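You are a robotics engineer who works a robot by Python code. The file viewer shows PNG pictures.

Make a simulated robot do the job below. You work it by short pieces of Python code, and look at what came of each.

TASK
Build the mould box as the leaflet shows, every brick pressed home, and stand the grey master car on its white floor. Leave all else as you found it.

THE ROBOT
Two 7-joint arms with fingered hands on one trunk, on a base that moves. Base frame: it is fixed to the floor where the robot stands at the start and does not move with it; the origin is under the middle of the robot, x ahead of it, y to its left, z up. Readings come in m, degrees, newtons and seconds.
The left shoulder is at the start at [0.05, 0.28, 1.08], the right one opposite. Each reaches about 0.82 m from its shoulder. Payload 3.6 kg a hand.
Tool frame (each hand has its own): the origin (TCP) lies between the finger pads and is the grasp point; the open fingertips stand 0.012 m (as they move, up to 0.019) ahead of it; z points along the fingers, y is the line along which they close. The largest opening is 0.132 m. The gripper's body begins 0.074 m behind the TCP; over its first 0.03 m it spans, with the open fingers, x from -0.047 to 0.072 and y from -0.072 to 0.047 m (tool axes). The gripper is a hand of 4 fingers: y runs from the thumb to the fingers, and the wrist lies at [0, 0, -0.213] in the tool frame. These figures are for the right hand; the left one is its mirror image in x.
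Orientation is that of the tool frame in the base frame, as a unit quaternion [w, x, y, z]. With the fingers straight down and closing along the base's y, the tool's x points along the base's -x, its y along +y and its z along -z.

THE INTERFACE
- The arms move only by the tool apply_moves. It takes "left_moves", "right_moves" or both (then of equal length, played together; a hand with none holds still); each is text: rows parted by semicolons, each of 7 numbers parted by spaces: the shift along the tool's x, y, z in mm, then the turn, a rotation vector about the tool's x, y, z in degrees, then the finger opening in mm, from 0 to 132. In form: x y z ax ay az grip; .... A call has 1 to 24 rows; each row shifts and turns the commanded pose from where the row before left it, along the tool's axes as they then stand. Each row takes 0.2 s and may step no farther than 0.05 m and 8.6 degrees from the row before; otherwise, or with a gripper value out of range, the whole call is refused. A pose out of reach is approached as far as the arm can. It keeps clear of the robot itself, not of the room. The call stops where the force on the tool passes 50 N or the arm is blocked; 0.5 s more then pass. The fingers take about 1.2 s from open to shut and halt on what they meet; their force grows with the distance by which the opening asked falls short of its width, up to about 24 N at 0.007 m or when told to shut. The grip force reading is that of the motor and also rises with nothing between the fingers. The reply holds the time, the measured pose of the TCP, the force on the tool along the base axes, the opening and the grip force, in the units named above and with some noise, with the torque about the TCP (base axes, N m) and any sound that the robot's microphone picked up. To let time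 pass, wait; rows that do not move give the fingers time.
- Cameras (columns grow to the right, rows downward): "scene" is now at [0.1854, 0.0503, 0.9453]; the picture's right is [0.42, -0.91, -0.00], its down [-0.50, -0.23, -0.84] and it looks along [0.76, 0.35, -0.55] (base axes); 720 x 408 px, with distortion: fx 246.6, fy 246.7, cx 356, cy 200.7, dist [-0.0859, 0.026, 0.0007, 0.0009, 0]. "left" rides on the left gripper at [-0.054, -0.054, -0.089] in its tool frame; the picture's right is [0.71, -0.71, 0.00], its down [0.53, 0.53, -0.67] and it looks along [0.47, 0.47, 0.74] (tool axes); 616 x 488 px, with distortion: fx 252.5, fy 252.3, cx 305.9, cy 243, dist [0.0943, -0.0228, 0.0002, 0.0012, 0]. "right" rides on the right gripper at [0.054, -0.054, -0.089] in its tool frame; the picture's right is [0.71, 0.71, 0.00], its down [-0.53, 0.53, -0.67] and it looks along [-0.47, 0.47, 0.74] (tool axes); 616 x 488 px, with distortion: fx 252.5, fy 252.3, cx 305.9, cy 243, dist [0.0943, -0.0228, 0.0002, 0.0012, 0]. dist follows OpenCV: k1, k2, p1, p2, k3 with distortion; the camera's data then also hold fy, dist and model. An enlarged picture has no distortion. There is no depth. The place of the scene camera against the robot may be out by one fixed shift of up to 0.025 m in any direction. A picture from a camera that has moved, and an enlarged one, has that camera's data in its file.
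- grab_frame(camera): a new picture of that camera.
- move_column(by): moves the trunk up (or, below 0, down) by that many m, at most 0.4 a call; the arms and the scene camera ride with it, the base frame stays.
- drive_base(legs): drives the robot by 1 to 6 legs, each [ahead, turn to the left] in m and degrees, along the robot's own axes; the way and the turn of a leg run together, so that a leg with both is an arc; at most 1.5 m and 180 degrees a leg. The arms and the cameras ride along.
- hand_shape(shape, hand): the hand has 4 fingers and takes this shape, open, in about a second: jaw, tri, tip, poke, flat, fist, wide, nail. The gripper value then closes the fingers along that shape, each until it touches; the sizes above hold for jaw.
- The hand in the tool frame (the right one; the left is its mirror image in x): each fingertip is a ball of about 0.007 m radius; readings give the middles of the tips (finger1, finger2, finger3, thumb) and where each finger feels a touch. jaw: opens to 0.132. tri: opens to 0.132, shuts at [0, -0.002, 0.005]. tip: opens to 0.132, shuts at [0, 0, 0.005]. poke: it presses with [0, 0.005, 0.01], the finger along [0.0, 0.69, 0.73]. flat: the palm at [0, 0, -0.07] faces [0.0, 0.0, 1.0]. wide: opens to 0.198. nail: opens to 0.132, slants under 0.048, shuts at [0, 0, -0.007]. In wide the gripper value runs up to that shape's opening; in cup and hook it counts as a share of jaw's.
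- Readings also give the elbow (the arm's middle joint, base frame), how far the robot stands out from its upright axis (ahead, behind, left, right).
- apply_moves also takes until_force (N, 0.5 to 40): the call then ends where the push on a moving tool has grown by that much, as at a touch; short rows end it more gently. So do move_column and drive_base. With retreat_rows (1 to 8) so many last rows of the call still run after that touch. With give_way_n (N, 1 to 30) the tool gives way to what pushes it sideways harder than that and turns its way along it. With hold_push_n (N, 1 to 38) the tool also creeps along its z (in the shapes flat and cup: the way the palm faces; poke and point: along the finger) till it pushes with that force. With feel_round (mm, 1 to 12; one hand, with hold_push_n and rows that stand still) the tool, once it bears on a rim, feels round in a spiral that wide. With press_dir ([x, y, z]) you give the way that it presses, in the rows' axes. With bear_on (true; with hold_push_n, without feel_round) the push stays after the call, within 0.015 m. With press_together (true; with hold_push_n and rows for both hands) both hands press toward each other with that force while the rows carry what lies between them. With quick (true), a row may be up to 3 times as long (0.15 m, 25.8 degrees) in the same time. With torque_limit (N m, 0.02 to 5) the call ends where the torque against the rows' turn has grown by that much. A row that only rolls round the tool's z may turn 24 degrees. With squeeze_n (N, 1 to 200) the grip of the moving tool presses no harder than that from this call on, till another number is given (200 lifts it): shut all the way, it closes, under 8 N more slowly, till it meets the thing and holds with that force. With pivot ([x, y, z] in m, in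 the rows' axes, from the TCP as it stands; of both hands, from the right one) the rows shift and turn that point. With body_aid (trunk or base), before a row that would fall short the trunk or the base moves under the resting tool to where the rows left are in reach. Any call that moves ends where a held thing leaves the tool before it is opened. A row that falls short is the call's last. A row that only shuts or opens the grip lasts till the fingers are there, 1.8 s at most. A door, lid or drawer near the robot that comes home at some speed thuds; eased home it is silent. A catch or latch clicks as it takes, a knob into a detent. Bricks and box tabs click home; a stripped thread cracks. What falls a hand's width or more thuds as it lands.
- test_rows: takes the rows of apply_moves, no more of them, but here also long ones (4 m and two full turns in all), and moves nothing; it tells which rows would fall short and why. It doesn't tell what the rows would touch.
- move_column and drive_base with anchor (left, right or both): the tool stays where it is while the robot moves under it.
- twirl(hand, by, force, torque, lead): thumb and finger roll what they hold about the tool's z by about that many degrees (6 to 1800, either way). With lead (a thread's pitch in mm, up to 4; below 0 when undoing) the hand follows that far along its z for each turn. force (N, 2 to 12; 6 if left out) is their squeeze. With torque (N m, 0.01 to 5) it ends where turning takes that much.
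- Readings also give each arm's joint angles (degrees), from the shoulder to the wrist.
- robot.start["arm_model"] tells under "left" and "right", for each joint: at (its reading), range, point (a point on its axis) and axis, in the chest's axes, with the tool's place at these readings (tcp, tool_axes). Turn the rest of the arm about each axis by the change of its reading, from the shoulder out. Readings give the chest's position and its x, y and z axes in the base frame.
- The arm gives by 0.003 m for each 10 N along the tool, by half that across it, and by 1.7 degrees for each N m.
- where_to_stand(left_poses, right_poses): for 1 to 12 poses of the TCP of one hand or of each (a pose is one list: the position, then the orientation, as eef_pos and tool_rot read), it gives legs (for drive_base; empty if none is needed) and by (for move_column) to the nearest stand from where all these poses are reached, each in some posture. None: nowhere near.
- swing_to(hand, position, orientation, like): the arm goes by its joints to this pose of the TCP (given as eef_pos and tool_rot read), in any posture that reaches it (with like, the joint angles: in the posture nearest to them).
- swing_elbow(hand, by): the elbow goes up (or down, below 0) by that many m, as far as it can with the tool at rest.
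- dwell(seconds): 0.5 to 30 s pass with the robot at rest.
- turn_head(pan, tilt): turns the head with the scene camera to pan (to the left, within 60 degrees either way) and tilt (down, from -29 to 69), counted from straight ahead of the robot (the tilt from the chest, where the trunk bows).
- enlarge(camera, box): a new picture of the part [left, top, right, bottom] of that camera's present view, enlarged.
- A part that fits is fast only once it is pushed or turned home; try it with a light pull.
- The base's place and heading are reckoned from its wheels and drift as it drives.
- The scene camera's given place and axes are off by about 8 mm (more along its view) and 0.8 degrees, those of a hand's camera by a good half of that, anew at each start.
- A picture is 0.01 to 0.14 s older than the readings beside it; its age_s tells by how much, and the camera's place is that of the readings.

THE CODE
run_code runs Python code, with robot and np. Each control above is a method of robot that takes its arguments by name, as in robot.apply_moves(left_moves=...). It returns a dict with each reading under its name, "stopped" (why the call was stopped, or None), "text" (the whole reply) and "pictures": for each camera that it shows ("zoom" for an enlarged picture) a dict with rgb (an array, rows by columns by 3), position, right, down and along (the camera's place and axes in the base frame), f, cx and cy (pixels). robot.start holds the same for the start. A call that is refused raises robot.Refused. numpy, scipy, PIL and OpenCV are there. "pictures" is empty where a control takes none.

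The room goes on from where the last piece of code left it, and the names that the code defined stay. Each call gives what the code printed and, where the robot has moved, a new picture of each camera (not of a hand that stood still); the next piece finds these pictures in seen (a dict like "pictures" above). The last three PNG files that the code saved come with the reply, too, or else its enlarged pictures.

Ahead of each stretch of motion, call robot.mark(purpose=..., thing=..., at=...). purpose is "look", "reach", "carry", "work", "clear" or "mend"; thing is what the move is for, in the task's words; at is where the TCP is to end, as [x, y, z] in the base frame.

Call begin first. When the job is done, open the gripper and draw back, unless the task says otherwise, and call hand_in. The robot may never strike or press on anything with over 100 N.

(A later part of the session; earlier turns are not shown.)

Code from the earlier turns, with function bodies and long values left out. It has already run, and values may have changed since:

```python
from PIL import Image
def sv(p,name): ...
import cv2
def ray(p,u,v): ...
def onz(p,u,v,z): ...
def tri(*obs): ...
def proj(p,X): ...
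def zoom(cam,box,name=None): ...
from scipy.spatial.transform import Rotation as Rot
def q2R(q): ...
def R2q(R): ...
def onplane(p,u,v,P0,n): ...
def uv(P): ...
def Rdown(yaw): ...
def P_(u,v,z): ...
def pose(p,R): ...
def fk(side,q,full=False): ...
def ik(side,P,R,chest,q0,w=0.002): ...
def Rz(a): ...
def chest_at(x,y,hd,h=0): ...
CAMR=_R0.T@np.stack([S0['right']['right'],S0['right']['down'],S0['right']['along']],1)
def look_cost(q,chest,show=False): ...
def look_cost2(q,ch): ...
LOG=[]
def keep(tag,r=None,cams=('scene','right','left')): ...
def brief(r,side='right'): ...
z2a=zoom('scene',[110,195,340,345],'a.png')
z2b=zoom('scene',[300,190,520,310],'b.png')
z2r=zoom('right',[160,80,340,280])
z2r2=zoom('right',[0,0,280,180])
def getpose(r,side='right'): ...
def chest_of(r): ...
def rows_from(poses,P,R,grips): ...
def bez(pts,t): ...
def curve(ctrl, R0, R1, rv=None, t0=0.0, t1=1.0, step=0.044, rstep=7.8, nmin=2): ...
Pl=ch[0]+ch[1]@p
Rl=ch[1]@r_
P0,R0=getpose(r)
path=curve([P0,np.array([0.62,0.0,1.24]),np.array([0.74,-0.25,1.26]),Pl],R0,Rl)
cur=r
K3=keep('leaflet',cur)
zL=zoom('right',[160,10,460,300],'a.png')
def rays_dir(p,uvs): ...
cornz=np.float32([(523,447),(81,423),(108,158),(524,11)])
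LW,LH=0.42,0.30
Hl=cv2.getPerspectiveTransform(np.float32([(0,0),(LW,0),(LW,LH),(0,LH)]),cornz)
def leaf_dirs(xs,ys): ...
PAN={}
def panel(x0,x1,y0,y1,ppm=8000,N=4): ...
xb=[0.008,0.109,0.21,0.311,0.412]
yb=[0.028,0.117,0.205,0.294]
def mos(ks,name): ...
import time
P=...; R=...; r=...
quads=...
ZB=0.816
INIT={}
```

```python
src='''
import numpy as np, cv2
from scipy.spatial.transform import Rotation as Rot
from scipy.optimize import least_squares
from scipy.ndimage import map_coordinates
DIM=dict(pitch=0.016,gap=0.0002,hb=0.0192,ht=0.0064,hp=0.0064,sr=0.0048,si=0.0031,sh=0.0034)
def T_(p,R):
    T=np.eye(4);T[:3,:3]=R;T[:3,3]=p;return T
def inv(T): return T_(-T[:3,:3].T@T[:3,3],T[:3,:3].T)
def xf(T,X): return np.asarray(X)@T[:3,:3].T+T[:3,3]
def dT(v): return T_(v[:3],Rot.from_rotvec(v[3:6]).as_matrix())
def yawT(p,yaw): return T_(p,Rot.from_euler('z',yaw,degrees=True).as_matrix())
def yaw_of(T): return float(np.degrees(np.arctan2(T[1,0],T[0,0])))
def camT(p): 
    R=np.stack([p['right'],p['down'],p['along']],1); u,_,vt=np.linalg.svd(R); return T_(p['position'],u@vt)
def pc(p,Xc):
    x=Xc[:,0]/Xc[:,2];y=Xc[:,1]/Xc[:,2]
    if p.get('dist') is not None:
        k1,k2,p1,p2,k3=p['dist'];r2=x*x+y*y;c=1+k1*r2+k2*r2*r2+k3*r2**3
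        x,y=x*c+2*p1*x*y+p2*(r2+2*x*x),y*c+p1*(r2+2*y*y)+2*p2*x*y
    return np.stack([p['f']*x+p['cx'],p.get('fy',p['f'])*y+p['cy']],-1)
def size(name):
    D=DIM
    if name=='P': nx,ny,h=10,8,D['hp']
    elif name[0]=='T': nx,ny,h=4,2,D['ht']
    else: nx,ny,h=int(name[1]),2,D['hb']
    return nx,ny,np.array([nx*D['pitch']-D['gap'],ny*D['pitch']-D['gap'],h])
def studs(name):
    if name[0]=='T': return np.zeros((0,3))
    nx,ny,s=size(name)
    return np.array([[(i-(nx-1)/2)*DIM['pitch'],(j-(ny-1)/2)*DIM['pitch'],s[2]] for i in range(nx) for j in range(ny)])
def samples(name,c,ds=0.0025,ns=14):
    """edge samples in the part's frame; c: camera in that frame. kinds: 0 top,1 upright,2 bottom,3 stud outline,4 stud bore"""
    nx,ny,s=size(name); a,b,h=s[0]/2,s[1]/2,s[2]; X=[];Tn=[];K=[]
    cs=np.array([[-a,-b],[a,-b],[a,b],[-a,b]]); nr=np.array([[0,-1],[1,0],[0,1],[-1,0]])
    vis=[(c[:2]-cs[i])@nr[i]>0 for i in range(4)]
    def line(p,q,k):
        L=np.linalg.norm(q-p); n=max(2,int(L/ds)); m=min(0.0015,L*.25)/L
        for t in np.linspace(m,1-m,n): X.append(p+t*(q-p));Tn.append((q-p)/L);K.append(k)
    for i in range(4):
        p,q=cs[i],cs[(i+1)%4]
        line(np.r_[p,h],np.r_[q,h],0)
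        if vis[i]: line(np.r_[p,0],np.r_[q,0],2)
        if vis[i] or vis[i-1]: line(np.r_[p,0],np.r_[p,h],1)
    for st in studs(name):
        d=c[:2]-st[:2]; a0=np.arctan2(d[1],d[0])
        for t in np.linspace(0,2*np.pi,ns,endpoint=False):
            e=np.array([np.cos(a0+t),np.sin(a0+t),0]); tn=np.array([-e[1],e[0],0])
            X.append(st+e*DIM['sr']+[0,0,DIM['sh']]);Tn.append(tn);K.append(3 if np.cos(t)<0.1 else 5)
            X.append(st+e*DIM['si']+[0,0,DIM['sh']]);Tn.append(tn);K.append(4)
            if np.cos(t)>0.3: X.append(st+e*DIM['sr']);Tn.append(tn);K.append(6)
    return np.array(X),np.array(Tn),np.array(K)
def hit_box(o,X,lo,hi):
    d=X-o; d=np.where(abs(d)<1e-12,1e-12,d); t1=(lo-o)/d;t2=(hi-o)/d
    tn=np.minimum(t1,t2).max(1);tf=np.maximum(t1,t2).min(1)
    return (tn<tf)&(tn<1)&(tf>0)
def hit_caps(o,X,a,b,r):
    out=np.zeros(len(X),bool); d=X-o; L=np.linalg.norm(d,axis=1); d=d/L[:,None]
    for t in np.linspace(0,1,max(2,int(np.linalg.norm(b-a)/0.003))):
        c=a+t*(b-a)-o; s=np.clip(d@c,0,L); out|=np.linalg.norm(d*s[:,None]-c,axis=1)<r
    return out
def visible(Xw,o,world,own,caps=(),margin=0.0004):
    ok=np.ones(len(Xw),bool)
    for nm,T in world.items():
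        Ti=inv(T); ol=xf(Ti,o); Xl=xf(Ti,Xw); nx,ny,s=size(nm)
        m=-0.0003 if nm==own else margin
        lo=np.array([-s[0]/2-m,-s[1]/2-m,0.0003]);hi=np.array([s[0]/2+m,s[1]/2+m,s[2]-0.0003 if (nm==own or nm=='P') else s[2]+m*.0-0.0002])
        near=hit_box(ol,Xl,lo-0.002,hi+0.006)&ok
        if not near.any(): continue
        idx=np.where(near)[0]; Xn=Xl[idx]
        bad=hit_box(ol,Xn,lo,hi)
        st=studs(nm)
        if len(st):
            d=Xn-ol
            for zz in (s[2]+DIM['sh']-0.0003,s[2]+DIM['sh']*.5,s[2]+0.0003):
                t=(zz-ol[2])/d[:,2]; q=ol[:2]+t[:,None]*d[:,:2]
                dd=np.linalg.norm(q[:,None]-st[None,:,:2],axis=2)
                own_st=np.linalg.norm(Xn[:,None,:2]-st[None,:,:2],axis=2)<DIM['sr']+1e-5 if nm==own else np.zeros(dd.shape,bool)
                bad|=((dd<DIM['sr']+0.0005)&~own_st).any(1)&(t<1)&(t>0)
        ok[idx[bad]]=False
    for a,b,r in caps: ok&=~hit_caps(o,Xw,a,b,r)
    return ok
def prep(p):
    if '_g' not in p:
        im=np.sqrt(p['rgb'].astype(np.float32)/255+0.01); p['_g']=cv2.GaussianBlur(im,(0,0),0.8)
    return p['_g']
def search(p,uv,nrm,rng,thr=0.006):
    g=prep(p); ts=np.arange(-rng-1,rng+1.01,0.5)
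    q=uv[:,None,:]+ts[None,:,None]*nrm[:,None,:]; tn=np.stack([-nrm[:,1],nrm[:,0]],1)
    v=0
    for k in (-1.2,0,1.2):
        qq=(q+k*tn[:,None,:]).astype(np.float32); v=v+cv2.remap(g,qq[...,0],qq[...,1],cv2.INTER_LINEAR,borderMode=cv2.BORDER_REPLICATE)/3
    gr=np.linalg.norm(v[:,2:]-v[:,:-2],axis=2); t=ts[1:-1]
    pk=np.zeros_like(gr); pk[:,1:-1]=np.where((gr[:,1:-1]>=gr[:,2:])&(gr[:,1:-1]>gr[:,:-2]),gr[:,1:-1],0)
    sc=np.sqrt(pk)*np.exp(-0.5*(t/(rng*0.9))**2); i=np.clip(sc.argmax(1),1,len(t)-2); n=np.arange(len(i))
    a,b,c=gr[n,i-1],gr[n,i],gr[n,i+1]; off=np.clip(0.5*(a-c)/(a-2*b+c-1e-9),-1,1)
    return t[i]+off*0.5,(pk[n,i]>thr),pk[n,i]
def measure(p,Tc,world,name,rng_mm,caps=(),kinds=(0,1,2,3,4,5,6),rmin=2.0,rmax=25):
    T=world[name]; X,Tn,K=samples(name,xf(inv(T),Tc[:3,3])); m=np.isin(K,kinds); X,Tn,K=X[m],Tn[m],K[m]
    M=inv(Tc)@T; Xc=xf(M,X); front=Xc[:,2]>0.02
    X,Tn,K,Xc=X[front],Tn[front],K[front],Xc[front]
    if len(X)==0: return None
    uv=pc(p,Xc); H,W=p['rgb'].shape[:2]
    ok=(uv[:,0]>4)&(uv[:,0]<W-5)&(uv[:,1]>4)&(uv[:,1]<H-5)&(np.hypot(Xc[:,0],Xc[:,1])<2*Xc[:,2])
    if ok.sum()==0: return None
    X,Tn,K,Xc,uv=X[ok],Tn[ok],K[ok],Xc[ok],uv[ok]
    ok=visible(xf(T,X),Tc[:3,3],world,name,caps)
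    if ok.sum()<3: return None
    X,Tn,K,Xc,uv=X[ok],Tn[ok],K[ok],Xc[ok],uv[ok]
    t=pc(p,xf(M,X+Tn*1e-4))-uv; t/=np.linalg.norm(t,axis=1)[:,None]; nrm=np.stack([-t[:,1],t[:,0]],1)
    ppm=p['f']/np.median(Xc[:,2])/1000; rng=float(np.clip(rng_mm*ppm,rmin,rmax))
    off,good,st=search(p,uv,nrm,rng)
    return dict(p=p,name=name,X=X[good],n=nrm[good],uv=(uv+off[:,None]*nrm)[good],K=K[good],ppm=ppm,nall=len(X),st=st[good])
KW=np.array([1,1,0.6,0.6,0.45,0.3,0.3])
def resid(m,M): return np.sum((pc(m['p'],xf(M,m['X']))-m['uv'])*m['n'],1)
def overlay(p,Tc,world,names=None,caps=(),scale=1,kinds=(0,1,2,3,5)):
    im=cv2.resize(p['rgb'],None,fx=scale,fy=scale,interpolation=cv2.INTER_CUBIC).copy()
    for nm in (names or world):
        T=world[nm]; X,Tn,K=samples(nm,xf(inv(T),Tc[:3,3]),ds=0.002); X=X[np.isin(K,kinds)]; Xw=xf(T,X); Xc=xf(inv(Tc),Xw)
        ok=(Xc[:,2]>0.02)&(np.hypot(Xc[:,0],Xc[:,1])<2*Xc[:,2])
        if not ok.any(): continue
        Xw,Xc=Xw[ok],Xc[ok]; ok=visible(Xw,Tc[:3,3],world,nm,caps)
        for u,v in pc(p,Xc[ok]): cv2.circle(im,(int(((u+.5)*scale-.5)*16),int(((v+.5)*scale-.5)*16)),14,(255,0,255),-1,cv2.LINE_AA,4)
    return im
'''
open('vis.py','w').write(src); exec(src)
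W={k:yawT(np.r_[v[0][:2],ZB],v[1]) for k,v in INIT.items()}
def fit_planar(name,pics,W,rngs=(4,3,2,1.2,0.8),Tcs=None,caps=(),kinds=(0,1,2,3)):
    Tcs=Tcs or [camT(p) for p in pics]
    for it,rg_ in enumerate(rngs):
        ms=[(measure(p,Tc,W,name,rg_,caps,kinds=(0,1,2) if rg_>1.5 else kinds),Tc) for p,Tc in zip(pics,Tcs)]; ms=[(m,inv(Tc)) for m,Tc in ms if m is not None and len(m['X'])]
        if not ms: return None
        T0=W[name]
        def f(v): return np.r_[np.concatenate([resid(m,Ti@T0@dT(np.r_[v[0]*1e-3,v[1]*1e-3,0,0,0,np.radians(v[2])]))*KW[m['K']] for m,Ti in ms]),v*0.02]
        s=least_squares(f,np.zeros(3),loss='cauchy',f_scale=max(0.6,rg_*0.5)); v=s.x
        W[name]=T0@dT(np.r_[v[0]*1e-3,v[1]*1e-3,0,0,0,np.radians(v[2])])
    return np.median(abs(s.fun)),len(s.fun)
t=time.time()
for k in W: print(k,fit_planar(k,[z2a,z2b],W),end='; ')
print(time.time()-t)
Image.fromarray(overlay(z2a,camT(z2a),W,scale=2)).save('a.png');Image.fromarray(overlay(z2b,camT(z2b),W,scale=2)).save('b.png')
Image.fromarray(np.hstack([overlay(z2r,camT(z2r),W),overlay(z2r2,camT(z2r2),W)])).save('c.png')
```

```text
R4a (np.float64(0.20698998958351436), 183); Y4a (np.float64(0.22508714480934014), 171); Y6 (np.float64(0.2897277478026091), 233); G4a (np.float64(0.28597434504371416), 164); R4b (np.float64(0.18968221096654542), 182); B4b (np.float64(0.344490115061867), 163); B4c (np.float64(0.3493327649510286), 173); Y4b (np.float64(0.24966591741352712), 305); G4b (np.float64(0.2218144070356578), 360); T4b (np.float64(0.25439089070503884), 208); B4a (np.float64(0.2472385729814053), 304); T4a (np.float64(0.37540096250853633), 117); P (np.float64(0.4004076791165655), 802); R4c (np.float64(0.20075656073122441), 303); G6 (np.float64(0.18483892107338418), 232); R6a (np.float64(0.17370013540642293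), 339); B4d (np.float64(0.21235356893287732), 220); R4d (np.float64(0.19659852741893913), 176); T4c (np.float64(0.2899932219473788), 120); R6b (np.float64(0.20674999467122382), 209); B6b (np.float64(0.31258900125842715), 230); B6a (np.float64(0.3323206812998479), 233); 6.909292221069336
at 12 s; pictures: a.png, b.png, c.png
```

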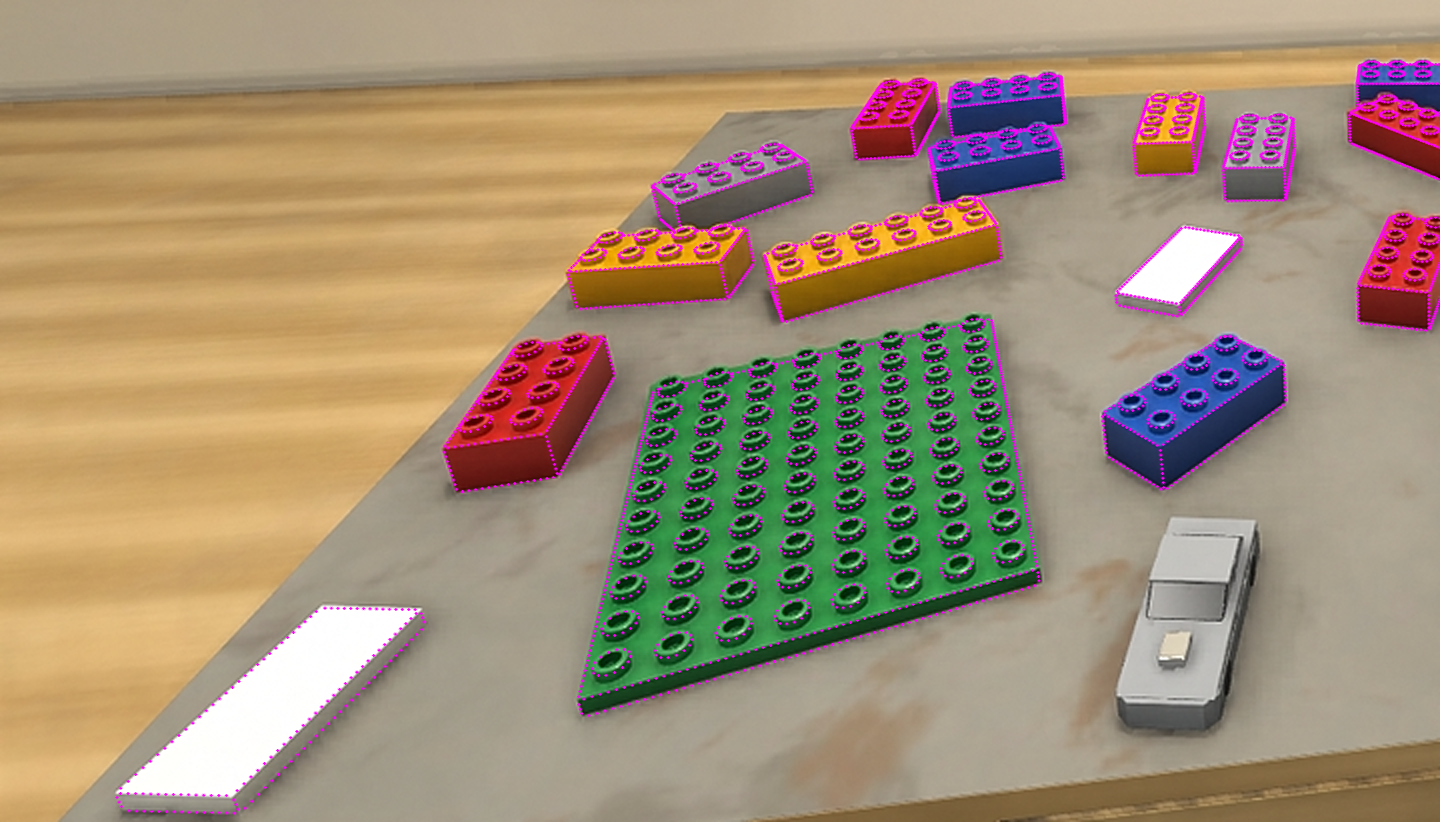

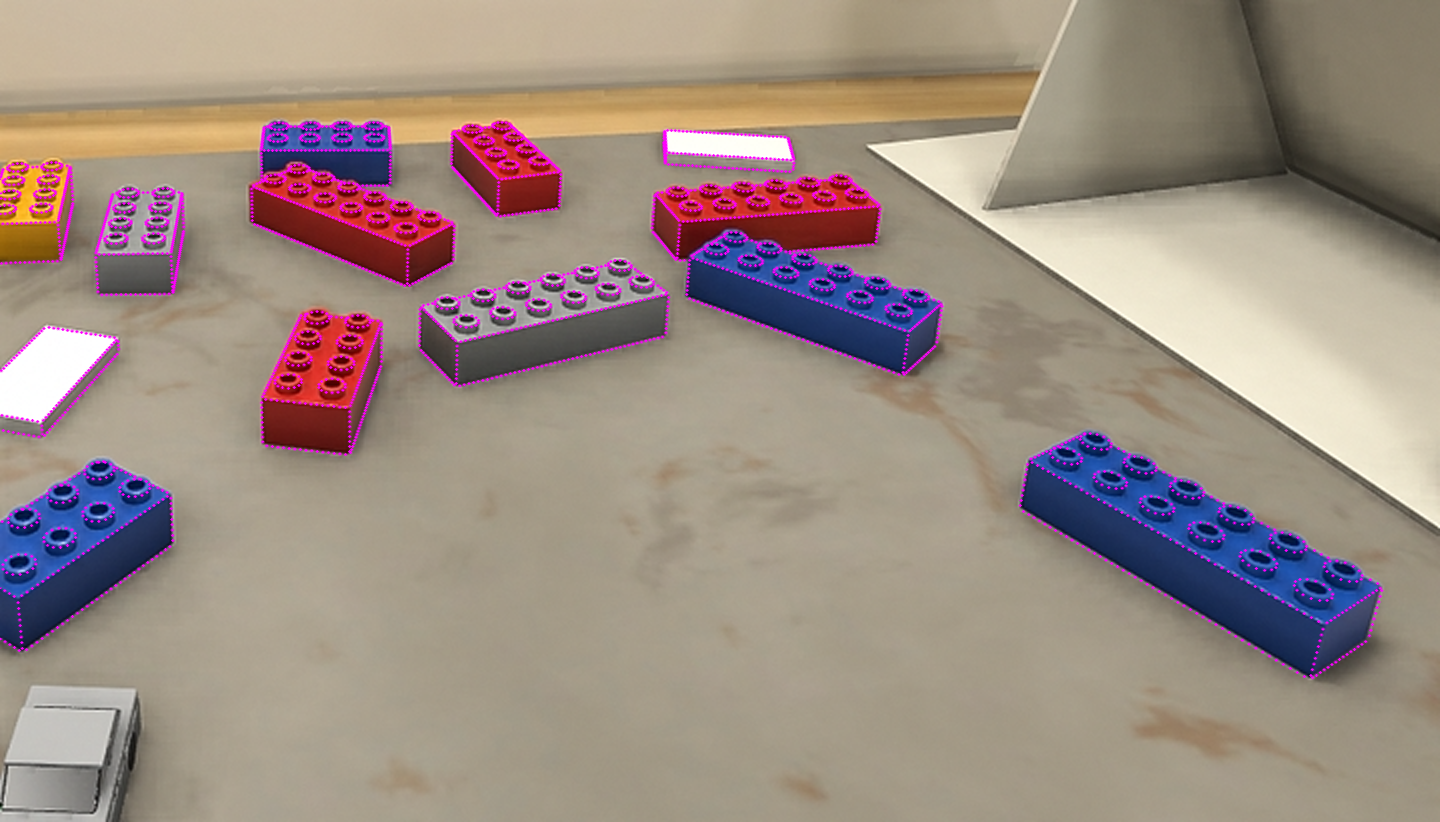

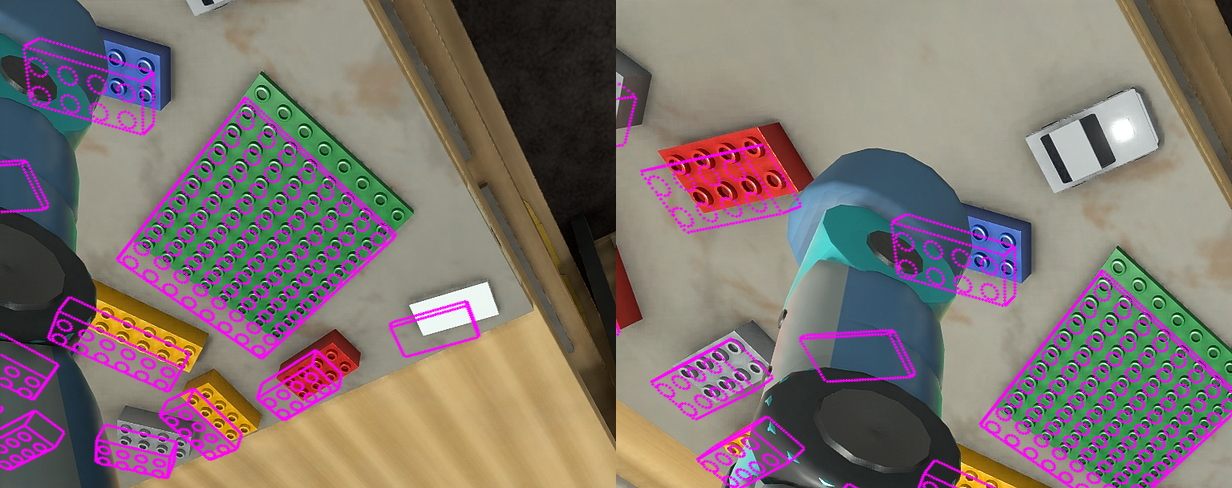

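```python
src2='''
def bundle(views,W,free_planar=(),free_full=(),rngs=(2,1.2,0.8),names=None,kinds=(0,1,2,3),verbose=True,prior=0.02):
    """views: dicts with pics, Tc, free, caps. Refines cameras and parts in place."""
    names=names or list(W)
    for rg_ in rngs:
        ms=[]
        for vi,v in enumerate(views):
            for p in v['pics']:
                for nm in v.get('names',names):
                    m=measure(p,v['Tc'],W,nm,rg_,v.get('caps',()),kinds=tuple(k for k in kinds if k<3 or rg_<=1.5))
                    if m is not None and len(m['X'])>2: ms.append((vi,m))
        idx={};n=0
        for vi,v in enumerate(views):
            if v.get('free',True): idx[vi]=slice(n,n+6);n+=6
        for nm in free_planar: idx[nm]=slice(n,n+3);n+=3
        for nm in free_full: idx[nm]=slice(n,n+6);n+=6
        sc=np.array([1e-3]*3+[np.pi/180]*3)
        def objT(nm,x):
            if nm not in idx: return W[nm]
            v=x[idx[nm]]
            return W[nm]@dT((np.r_[v[0],v[1],0,0,0,v[2]] if len(v)==3 else v)*sc)
        def camTx(vi,x): return views[vi]['Tc']@dT(x[idx[vi]]*sc) if vi in idx else views[vi]['Tc']
        x=np.zeros(n); fs=max(0.5,rg_*0.5)
        for it in range(6):
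            A=np.eye(n)*prior**2; b=-x*prior**2; allr=[]
            for vi,m in ms:
                nm=m['name']; cols=np.r_[np.arange(n)[idx[vi]] if vi in idx else [],np.arange(n)[idx[nm]] if nm in idx else []].astype(int)
                r0=resid(m,inv(camTx(vi,x))@objT(nm,x)); m['r']=r0; allr.append(r0)
                if len(cols)==0: continue
                J=np.zeros((len(r0),len(cols)))
                for j,c in enumerate(cols):
                    x2=x.copy();x2[c]+=1e-3; J[:,j]=(resid(m,inv(camTx(vi,x2))@objT(nm,x2))-r0)/1e-3
                s_=fs*max(1,m['ppm']/3)*(3 if it<2 else 1)
                w=KW[m['K']]**2/(1+(r0/s_)**2)/max(1,m['ppm']/3)**2
                A[np.ix_(cols,cols)]+=J.T@(J*w[:,None]); b[cols]-=J.T@(r0*w)
            x=x+np.linalg.solve(A,b)
        newW={nm:objT(nm,x) for nm in list(free_planar)+list(free_full)}
        for vi,v in enumerate(views): v['Tc']=camTx(vi,x)
        W.update(newW)
    st={}
    for vi,m in ms: st.setdefault(m['name'],[]).append(np.c_[m['r'],m['r']/m['ppm']])
    if verbose: print('fit px:',{k:(round(float(np.median(abs(np.vstack(v)[:,0]))),2),len(np.vstack(v))) for k,v in st.items()})
    return ms,A,idx
def show(T): return np.round(T[:3,3]*1000,1).tolist(),np.round(np.degrees(Rot.from_matrix(T[:3,:3]).as_rotvec()),2).tolist()
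'''
open('vis2.py','w').write(src2); exec(src2)
vs=dict(pics=[z2a,z2b],Tc=camT(z2a),free=True)
bundle([vs],W,free_planar=[k for k in W if k!='P'],rngs=(1.5,1.2,1.0))
print('scene corr',show(inv(camT(z2a))@vs['Tc']),vs['Tc'][:3,3]-z2a['position'])
def pnp(p,Xw,uvs):
    Tc=camT(p)
    s=least_squares(lambda v:np.r_[(pc(p,xf(inv(Tc@dT(v)),Xw))-uvs).ravel(),v[3:]*100],np.zeros(6)); return Tc@dT(s.x)
def corners(nm,W=W):
    _,_,s=size(nm); return xf(W[nm],np.array([[-1,-1,2],[1,-1,2],[1,1,2],[-1,1,2]])*s/2)
print(corners('P'))
vr=dict(pics=[z2r,z2r2],Tc=pnp(z2r,corners('P'),np.array([(261,72),(131,233),(279,336),(413,211)],float)),names=['P','T4a','R4a','Y4a','G4a','R4c'])
bundle([vr],W,rngs=(3,2,1.2))
bundle([vs,vr],W,free_planar=[k for k in W if k!='P'],rngs=(1.2,1.0))
print('scene corr',show(inv(camT(z2a))@vs['Tc']),vs['Tc'][:3,3]-z2a['position'])
print('right corr',show(inv(camT(z2r))@vr['Tc']),vr['Tc'][:3,3]-z2r['position'], show(vr['Tc']@inv(camT(z2r))))
Image.fromarray(overlay(z2a,vs['Tc'],W,scale=2)).save('a.png')
Image.fromarray(overlay(z2r,vr['Tc'],W,scale=2)).save('c.png')
for k in W: print(k,uv(W[k][:3,3])[:2],round(yaw_of(W[k]),1))
```

```text
fit px: {'R4a': (0.32, 179), 'Y4a': (0.34, 168), 'Y6': (0.42, 230), 'G4a': (0.26, 152), 'R4b': (0.37, 178), 'B4b': (0.29, 142), 'B4c': (0.45, 169), 'Y4b': (0.33, 303), 'G4b': (0.21, 358), 'T4b': (0.16, 205), 'B4a': (0.39, 301), 'T4a': (0.17, 112), 'P': (0.5, 813), 'R4c': (0.21, 300), 'R6a': (0.32, 337), 'B4d': (0.21, 217), 'G6': (0.26, 229), 'R4d': (0.32, 173), 'T4c': (0.29, 117), 'R6b': (0.22, 206), 'B6b': (0.34, 228), 'B6a': (0.34, 234)}
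scene corr ([-5.3, -3.0, 1.1], [-0.36, 0.44, -0.39]) [0.0007 0.0056 0.0025]
[[0.5484 0.2787 0.8224]
 [0.6755 0.3756 0.8224]
 [0.5979 0.4772 0.8224]
 [0.4709 0.3802 0.8224]]
fit px: {'P': (0.72, 1616), 'T4a': (0.43, 116), 'R4a': (0.92, 170), 'Y4a': (0.88, 154), 'G4a': (0.72, 148), 'R4c': (1.03, 143)}
fit px: {'R4a': (0.46, 350), 'Y4a': (0.47, 325), 'Y6': (0.43, 230), 'G4a': (0.53, 302), 'R4b': (0.37, 178), 'B4b': (0.21, 161), 'B4c': (0.45, 169), 'Y4b': (0.33, 303), 'G4b': (0.21, 358), 'T4b': (0.16, 205), 'B4a': (0.36, 302), 'T4a': (0.36, 228), 'P': (0.51, 2434), 'R4c': (0.39, 422), 'R6a': (0.31, 337), 'B4d': (0.23, 217), 'G6': (0.25, 229), 'R4d': (0.32, 173), 'T4c': (0.3, 117), 'R6b': (0.2, 206), 'B6b': (0.34, 228), 'B6a': (0.33, 234)}
scene corr ([-7.3, -3.0, -0.6], [-0.4, 0.81, -0.24]) [-0.0013  0.0072  0.003 ]
right corr ([-7.0, 11.4, 8.0], [-0.52, -1.16, 0.25]) [0.0084 0.013  0.0017] ([22.0, 29.3, -4.9], [0.44, -0.75, -0.96])
R4a [-0.2615  0.7169] 28.5
Y4a [-0.2573  0.8206] -68.6
Y6 [-0.1593  0.8169] -42.1
G4a [-0.2533  0.8961] -27.2
R4b [-0.1933  0.9762] 22.0
B4b [-0.1337  0.9886] -59.1
B4c [-0.1262  0.9103] -50.8
Y4b [-0.0358  0.9366] 18.2
G4b [0.0143 0.9006] 15.0
T4b [-0.0239  0.7994] -4.0
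B4a [-0.0122  0.6852] -23.7
T4a [-0.269   0.5913] 11.5
P [-0.1439  0.6713] 37.4
R4c [0.0805 0.7742] 2.3
G6 [0.1732 0.808 ] -52.3
R6a [0.108  0.9078] -118.1
B4d [0.1071 0.9864] -76.0
R4d [0.1921 0.9595] 30.2
T4c [0.3166 0.9831] -85.3
R6b [0.2984 0.889 ] -66.1
B6b [0.2868 0.8115] -117.9
B6a [0.3396 0.6416] -134.2
at 12 s; pictures: a.png, c.png
```

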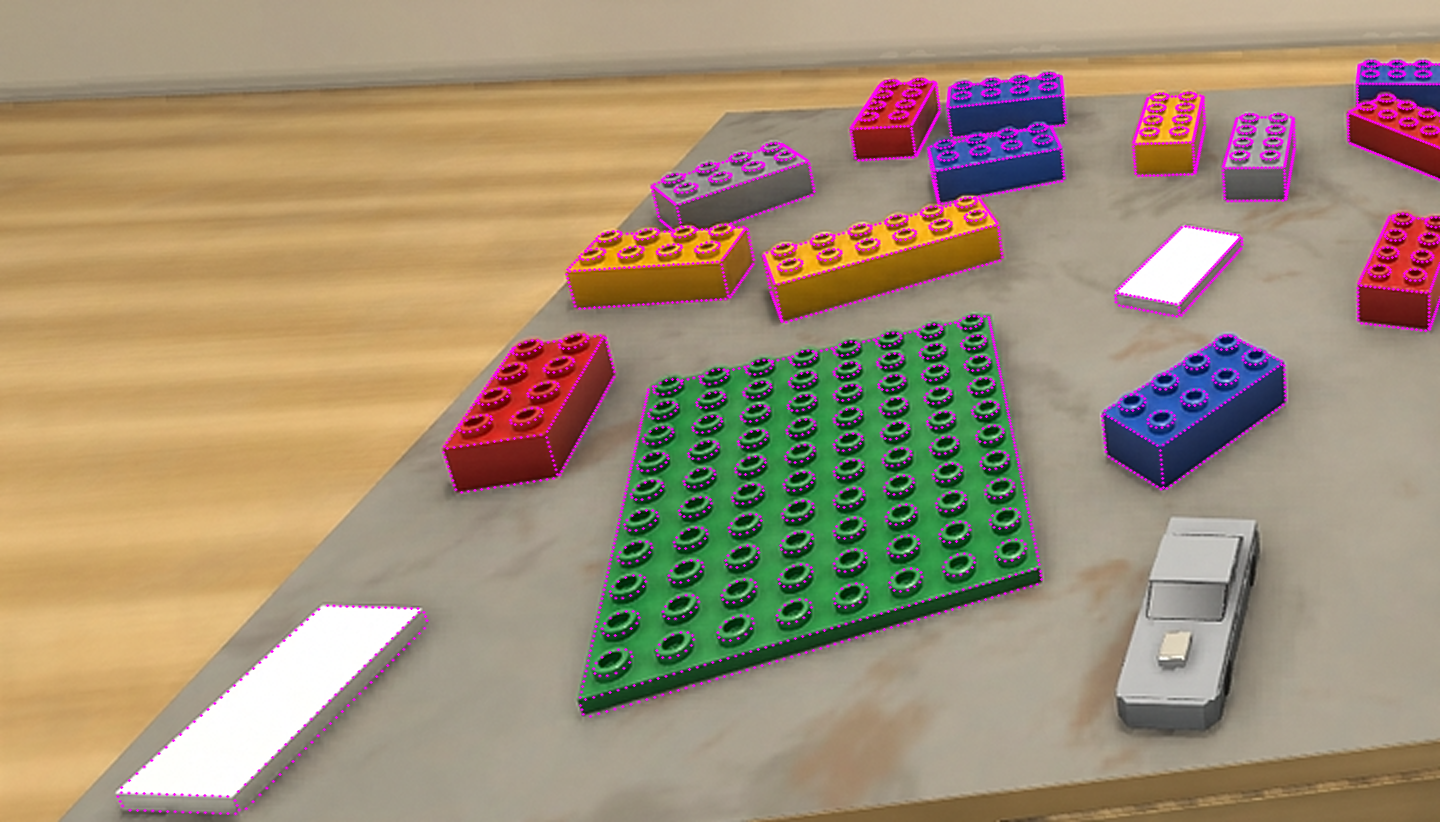

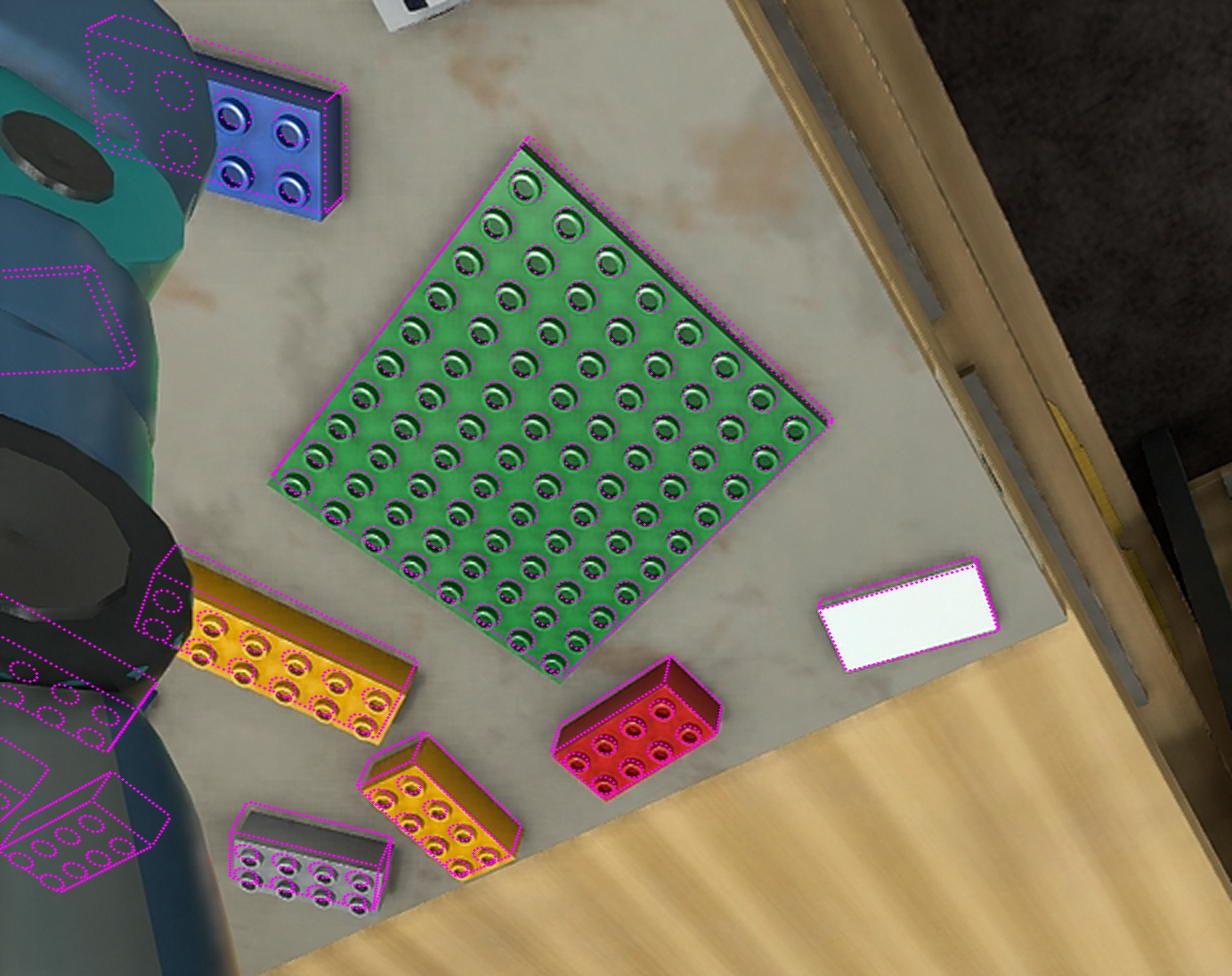

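```python
zA=zoom('scene',[185,275,305,343]); zB=zoom('scene',[270,250,390,340]); zC=zoom('scene',[100,285,220,353])
def big(z,s=2): return cv2.resize(z['rgb'],None,fx=s,fy=s,interpolation=cv2.INTER_CUBIC)
Image.fromarray(big(zA)).save('a.png');Image.fromarray(big(zB)).save('b.png');Image.fromarray(big(zC)).save('c.png')
print(zA['position'],z2a['position'],zA['along'],z2a['along'],zA['f'],zB['f'])
```

```text
[0.2637 0.074  1.1273] [0.264  0.0744 1.1278] [ 0.9121  0.2233 -0.3439] [ 0.9119  0.2237 -0.3442] 1340.3 1071.2
at 12 s; pictures: a.png, b.png, c.png
```

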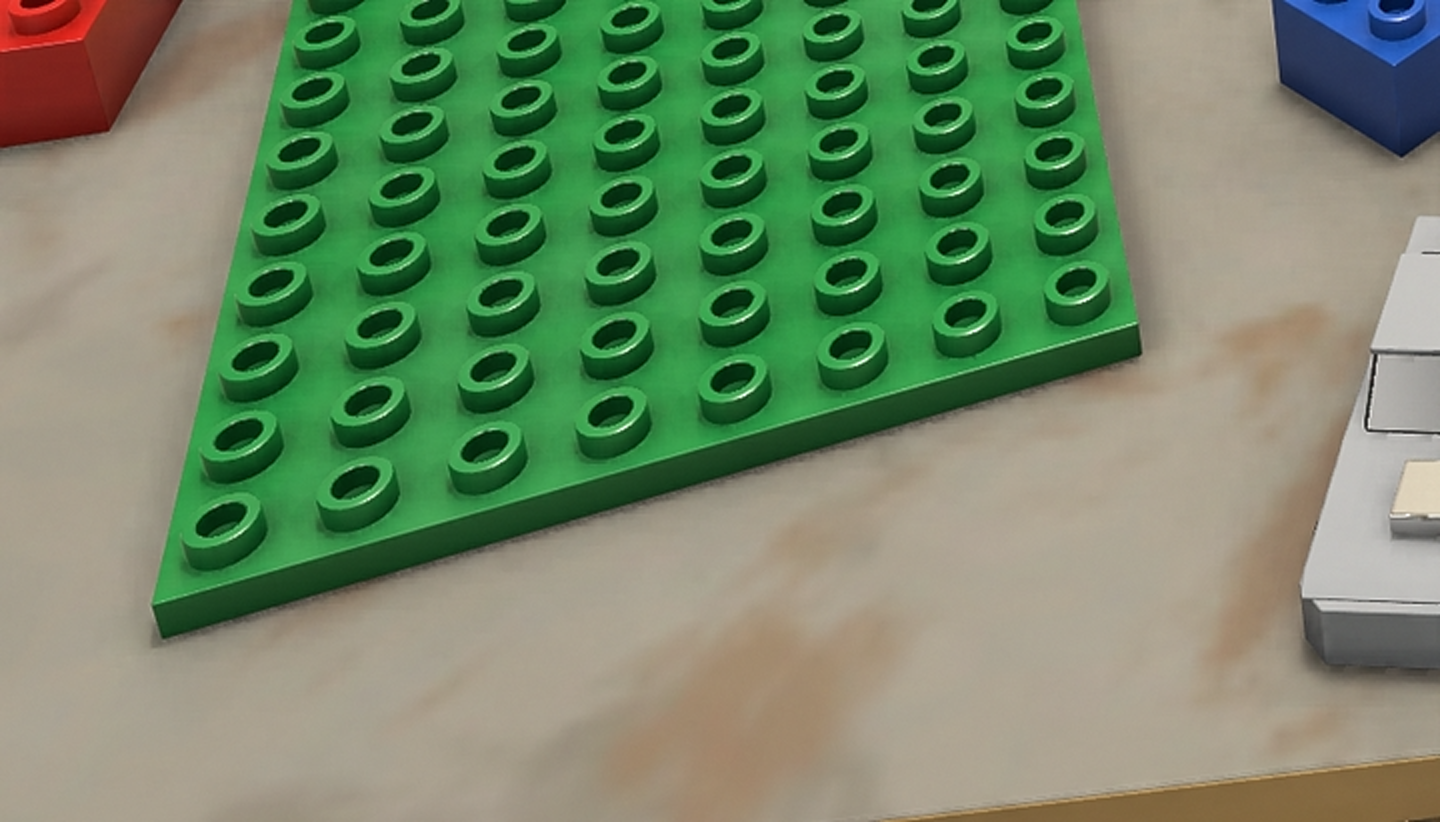

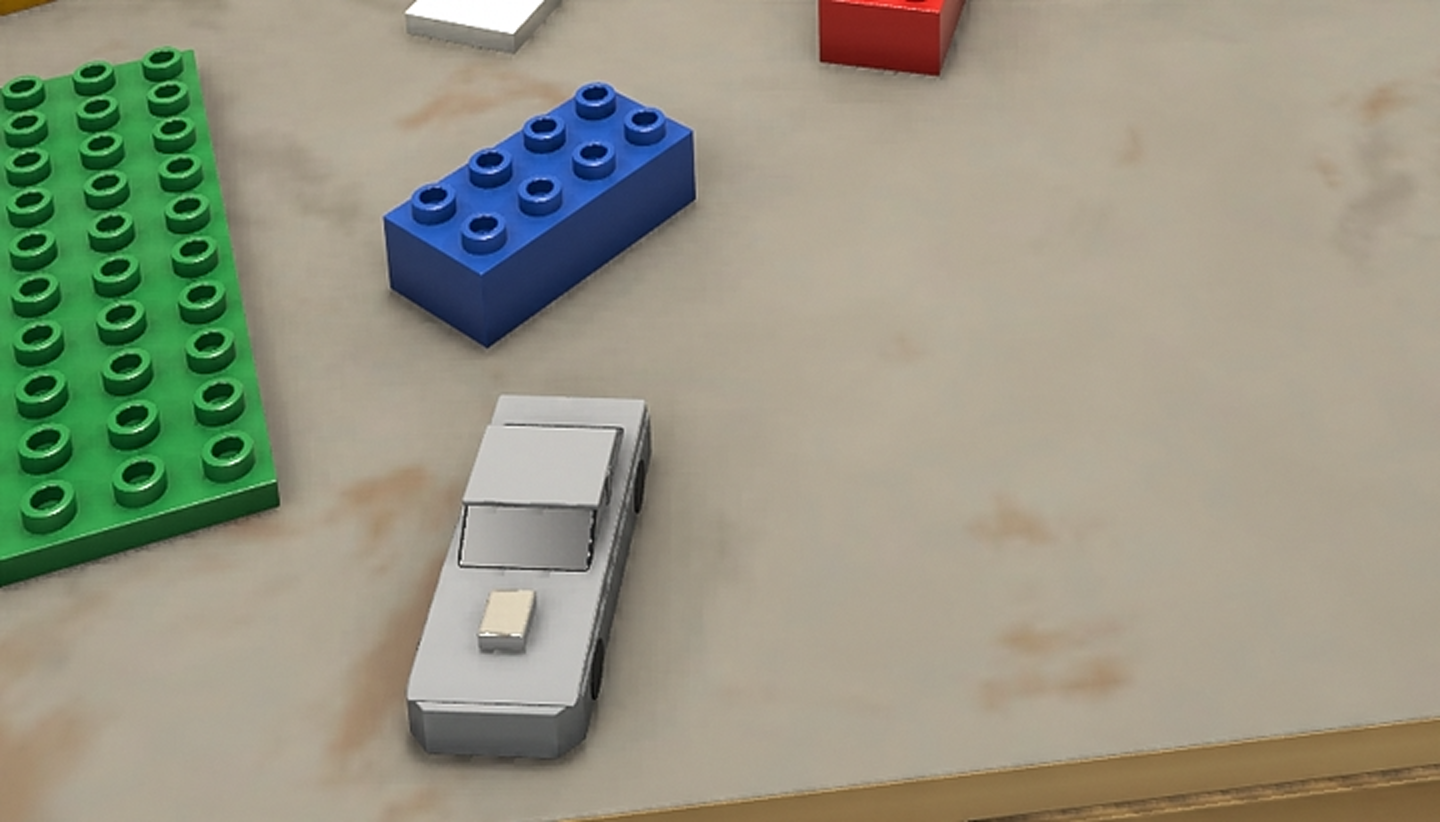

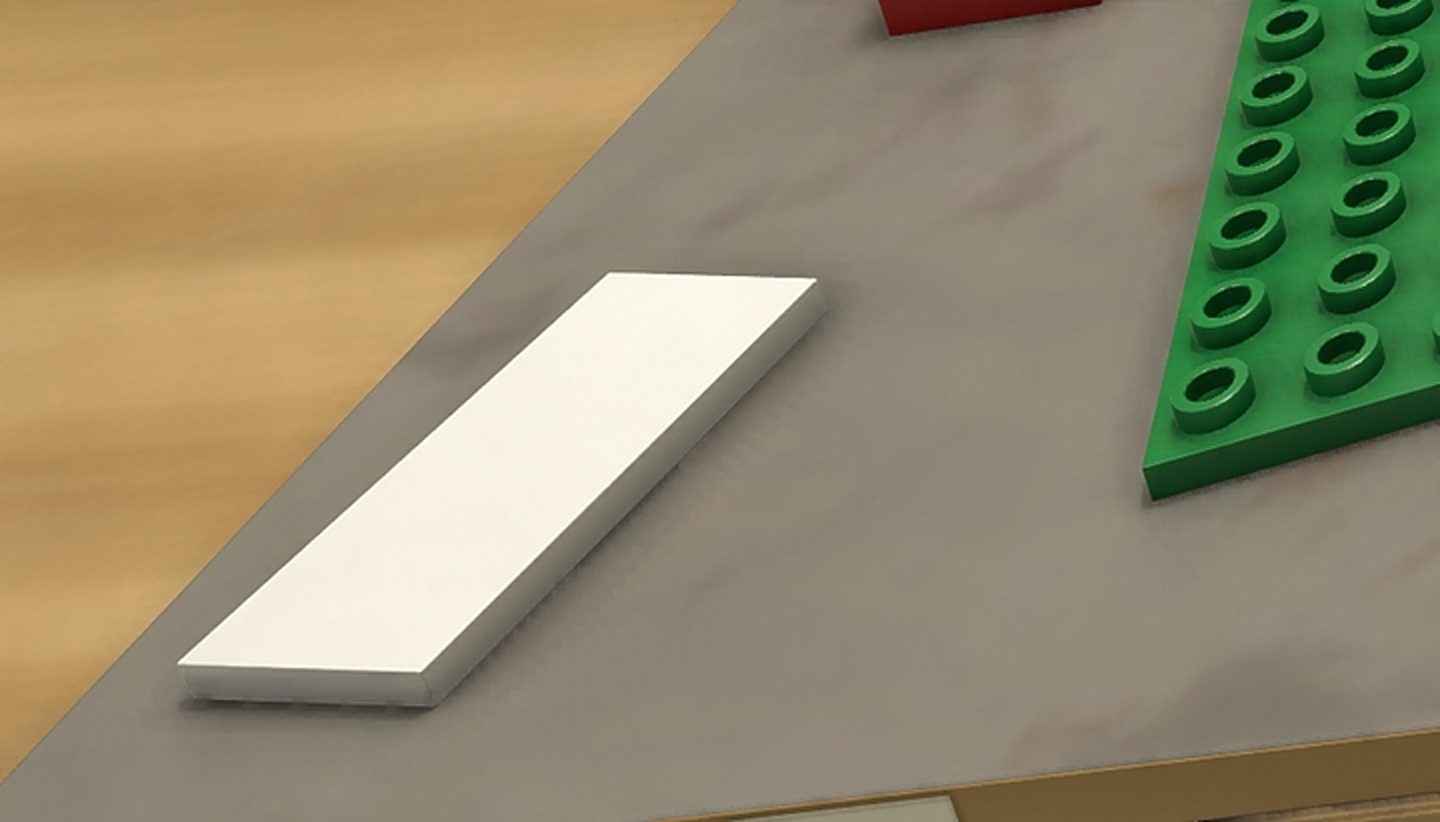

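```python
Tc0=camT(zA)@inv(camT(z2a))@vs['Tc']
def score(W2,names=('P','B4a','T4a','R4a')):
    v=dict(pics=[zA,zB,zC],Tc=Tc0.copy(),names=list(names))
    ms,_,_=bundle([v],W2,free_planar=[n for n in names if n!='P'],rngs=(1.4,0.9),kinds=(0,1,2,3,4,6),verbose=False)
    r=np.concatenate([m['r']/m['ppm'] for _,m in ms]);K=np.concatenate([m['K'] for _,m in ms])
    return np.mean(np.minimum(abs(r),0.5)),{int(k):round(float(np.mean(np.minimum(abs(r[K==k]),.5))),3) for k in np.unique(K)},v
for key,vals in [('sh',[.0032,.0036,.004,.0044,.0048]),('si',[.0025,.0028,.0031]),('sr',[.0045,.0047,.0049]),('hp',[.005,.0056,.006,.0064]),('ht',[.0056,.0064,.007]),('gap',[0,.0002,.0005,.001]),('sh',[.0032,.0034,.0036,.004,.0044])]:
    out=[]
    for x in vals:
        DIM[key]=x; s=score(dict(W)); out.append(s[0]); print(key,x,round(s[0],4),s[1])
    DIM[key]=vals[int(np.argmin(out))]
print(DIM)
```

```text
sh 0.0032 0.2966 {0: 0.046, 1: 0.166, 2: 0.26, 3: 0.361, 4: 0.366, 6: 0.26}
sh 0.0036 0.2526 {0: 0.074, 1: 0.171, 2: 0.19, 3: 0.307, 4: 0.334, 6: 0.144}
sh 0.004 0.1886 {0: 0.051, 1: 0.171, 2: 0.243, 3: 0.201, 4: 0.226, 6: 0.164}
sh 0.0044 0.2255 {0: 0.045, 1: 0.164, 2: 0.291, 3: 0.26, 4: 0.221, 6: 0.323}
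sh 0.0048 0.2753 {0: 0.059, 1: 0.167, 2: 0.317, 3: 0.355, 4: 0.265, 6: 0.385}
si 0.0025 0.2015 {0: 0.054, 1: 0.164, 2: 0.246, 3: 0.186, 4: 0.269, 6: 0.147}
si 0.0028 0.1354 {0: 0.065, 1: 0.172, 2: 0.234, 3: 0.197, 4: 0.122, 6: 0.111}
si 0.0031 0.1886 {0: 0.051, 1: 0.171, 2: 0.243, 3: 0.201, 4: 0.226, 6: 0.164}
sr 0.0045 0.1317 {0: 0.081, 1: 0.175, 2: 0.218, 3: 0.178, 4: 0.104, 6: 0.15}
sr 0.0047 0.1198 {0: 0.069, 1: 0.175, 2: 0.231, 3: 0.165, 4: 0.116, 6: 0.068}
sr 0.0049 0.1577 {0: 0.062, 1: 0.172, 2: 0.236, 3: 0.241, 4: 0.127, 6: 0.182}
hp 0.005 0.2734 {0: 0.136, 1: 0.257, 2: 0.235, 3: 0.262, 4: 0.31, 6: 0.324}
hp 0.0056 0.27 {0: 0.056, 1: 0.214, 2: 0.318, 3: 0.287, 4: 0.305, 6: 0.316}
hp 0.006 0.1339 {0: 0.068, 1: 0.194, 2: 0.17, 3: 0.212, 4: 0.13, 6: 0.078}
hp 0.0064 0.1198 {0: 0.069, 1: 0.175, 2: 0.231, 3: 0.165, 4: 0.116, 6: 0.068}
ht 0.0056 0.1164 {0: 0.065, 1: 0.163, 2: 0.205, 3: 0.164, 4: 0.114, 6: 0.068}
ht 0.0064 0.1198 {0: 0.069, 1: 0.175, 2: 0.231, 3: 0.165, 4: 0.116, 6: 0.068}
ht 0.007 0.1193 {0: 0.074, 1: 0.179, 2: 0.212, 3: 0.165, 4: 0.116, 6: 0.068}
gap 0 0.1326 {0: 0.073, 1: 0.208, 2: 0.201, 3: 0.183, 4: 0.134, 6: 0.082}
gap 0.0002 0.1164 {0: 0.065, 1: 0.163, 2: 0.205, 3: 0.164, 4: 0.114, 6: 0.068}
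gap 0.0005 0.1041 {0: 0.069, 1: 0.109, 2: 0.207, 3: 0.141, 4: 0.097, 6: 0.066}
gap 0.001 0.1193 {0: 0.115, 1: 0.141, 2: 0.171, 3: 0.15, 4: 0.108, 6: 0.094}
sh 0.0032 0.3027 {0: 0.061, 1: 0.108, 2: 0.268, 3: 0.331, 4: 0.388, 6: 0.287}
sh 0.0034 0.2952 {0: 0.074, 1: 0.104, 2: 0.192, 3: 0.396, 4: 0.421, 6: 0.072}
sh 0.0036 0.1821 {0: 0.115, 1: 0.121, 2: 0.129, 3: 0.259, 4: 0.178, 6: 0.175}
sh 0.004 0.1041 {0: 0.069, 1: 0.109, 2: 0.207, 3: 0.141, 4: 0.097, 6: 0.066}
sh 0.0044 0.1388 {0: 0.054, 1: 0.107, 2: 0.289, 3: 0.192, 4: 0.08, 6: 0.243}
{'pitch': 0.016, 'gap': 0.0005, 'hb': 0.0192, 'ht': 0.0056, 'hp': 0.0064, 'sr': 0.0047, 'si': 0.0028, 'sh': 0.004}
at 12 s; pictures: none, as the robot has not moved
```

```python
DIM['ht']=0.0064
s=score(dict(W)); TcS=s[2]['Tc']
def withT(p,Tc):
    q=dict(p); q['position']=Tc[:3,3];q['right']=Tc[:3,0];q['down']=Tc[:3,1];q['along']=Tc[:3,2]; return q
def height(p,top,bot):
    top=(np.array(top)+.5)/2-.5; bot=(np.array(bot)+.5)/2-.5
    B=onz(p,*bot,ZB); hs=np.linspace(0,.03,601); e=np.linalg.norm(proj(p,B+hs[:,None]*[0,0,1])-top,axis=1); return round(hs[e.argmin()]*1e3,2),round(e.min(),1)
print('tile',height(withT(zC,TcS),(421,671),(437,708)),height(withT(zB,TcS),(514,36),(514,53)),'plate',height(withT(zC,TcS),(1143,468),(1153,500)),height(withT(zA,TcS),(1137,324),(1141,354)),'brick',height(withT(zB,TcS),(481,275),(487,348)),height(withT(zB,TcS),(693,130),(695,199)))
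vr['Tc']=pnp(z2r,corners('P'),np.array([(261,73),(132,241),(281,342),(413,212)],float))
bundle([vr],W,rngs=(2,1.2,.8))
vS=dict(pics=[zA,zB,zC],Tc=TcS)
bundle([vs,vr,vS],W,free_planar=[k for k in W if k!='P'],rngs=(1.4,1.0,.8),kinds=(0,1,2,3,4,6))
print('scene corr',show(inv(camT(z2a))@vs['Tc']),vs['Tc'][:3,3]-z2a['position'])
print('right corr',show(inv(camT(z2r))@vr['Tc']),vr['Tc'][:3,3]-z2r['position'], show(vr['Tc']@inv(camT(z2r))))
Image.fromarray(overlay(z2r,vr['Tc'],W,scale=2)).save('a.png')
Image.fromarray(cv2.resize(z2r2['rgb'][60:220,390:570],None,fx=6,fy=6,interpolation=cv2.INTER_CUBIC)).save('b.png')
Wr=camT(z2r)@inv(vr['Tc'])
for k in W: print(k,uv((Wr@W[k])[:3,3]),round(yaw_of(Wr@W[k]),1))
```

```text
tile (np.float64(6.45), np.float64(0.4)) (np.float64(5.1), np.float64(0.6)) plate (np.float64(5.9), np.float64(0.1)) (np.float64(5.85), np.float64(0.1)) brick (np.float64(18.75), np.float64(0.1)) (np.float64(19.05), np.float64(0.4))
fit px: {'P': (0.88, 1690), 'T4a': (0.32, 114), 'R4a': (0.29, 178), 'Y4a': (0.89, 165), 'G4a': (0.74, 162), 'R4c': (0.47, 119)}
fit px: {'R4a': (0.41, 711), 'Y4a': (0.31, 646), 'Y6': (0.54, 446), 'G4a': (0.34, 614), 'R4b': (0.5, 310), 'B4b': (0.54, 277), 'B4c': (0.58, 305), 'Y4b': (0.52, 543), 'G4b': (0.39, 632), 'T4b': (0.21, 248), 'B4a': (0.31, 941), 'T4a': (0.34, 343), 'P': (0.36, 9367), 'R4c': (0.38, 890), 'R6a': (0.38, 681), 'B4d': (0.52, 459), 'G6': (0.29, 454), 'R4d': (0.44, 311), 'T4c': (0.31, 117), 'R6b': (0.47, 427), 'B6b': (0.43, 443), 'B6a': (0.43, 454)}
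scene corr ([-6.0, -2.4, 2.7], [-0.4, 0.44, -0.39]) [0.0018 0.0066 0.0013]
right corr ([-10.3, 14.8, 10.2], [-0.07, -0.88, 0.69]) [0.0122 0.0166 0.0023] ([13.4, 25.6, 0.7], [0.05, -0.2, -1.11])
R4a [-0.2551  0.6918  0.813 ] 29.9
Y4a [-0.2537  0.7944  0.8126] -67.4
Y6 [-0.156   0.7934  0.8125] -40.6
G4a [-0.252   0.8702  0.8123] -25.8
R4b [-0.194   0.9504  0.812 ] 23.6
B4b [-0.135   0.9645  0.8119] -57.7
B4c [-0.1257  0.887   0.8122] -49.4
Y4b [-0.0364  0.9155  0.812 ] 19.7
G4b [0.0143 0.8814 0.8121] 16.5
T4b [-0.0212  0.7792  0.8125] -2.4
B4a [-0.0064  0.6664  0.8129] -22.3
T4a [-0.2594  0.5662  0.8134] 12.9
P [-0.137   0.6499  0.8131] 38.5
R4c [0.0835 0.7583 0.8126] 3.5
G6 [0.1748 0.7934 0.8124] -50.8
R6a [0.1071 0.8908 0.8121] -116.6
B4d [0.1042 0.9687 0.8118] -74.6
R4d [0.1894 0.9441 0.8118] 31.7
T4c [0.3125 0.971  0.8117] -83.8
R6b [0.297 0.877 0.812] -64.5
B6b [0.2874 0.8    0.8123] -116.5
B6a [0.3444 0.6324 0.8129] -132.6
at 12 s; pictures: a.png, b.png
```

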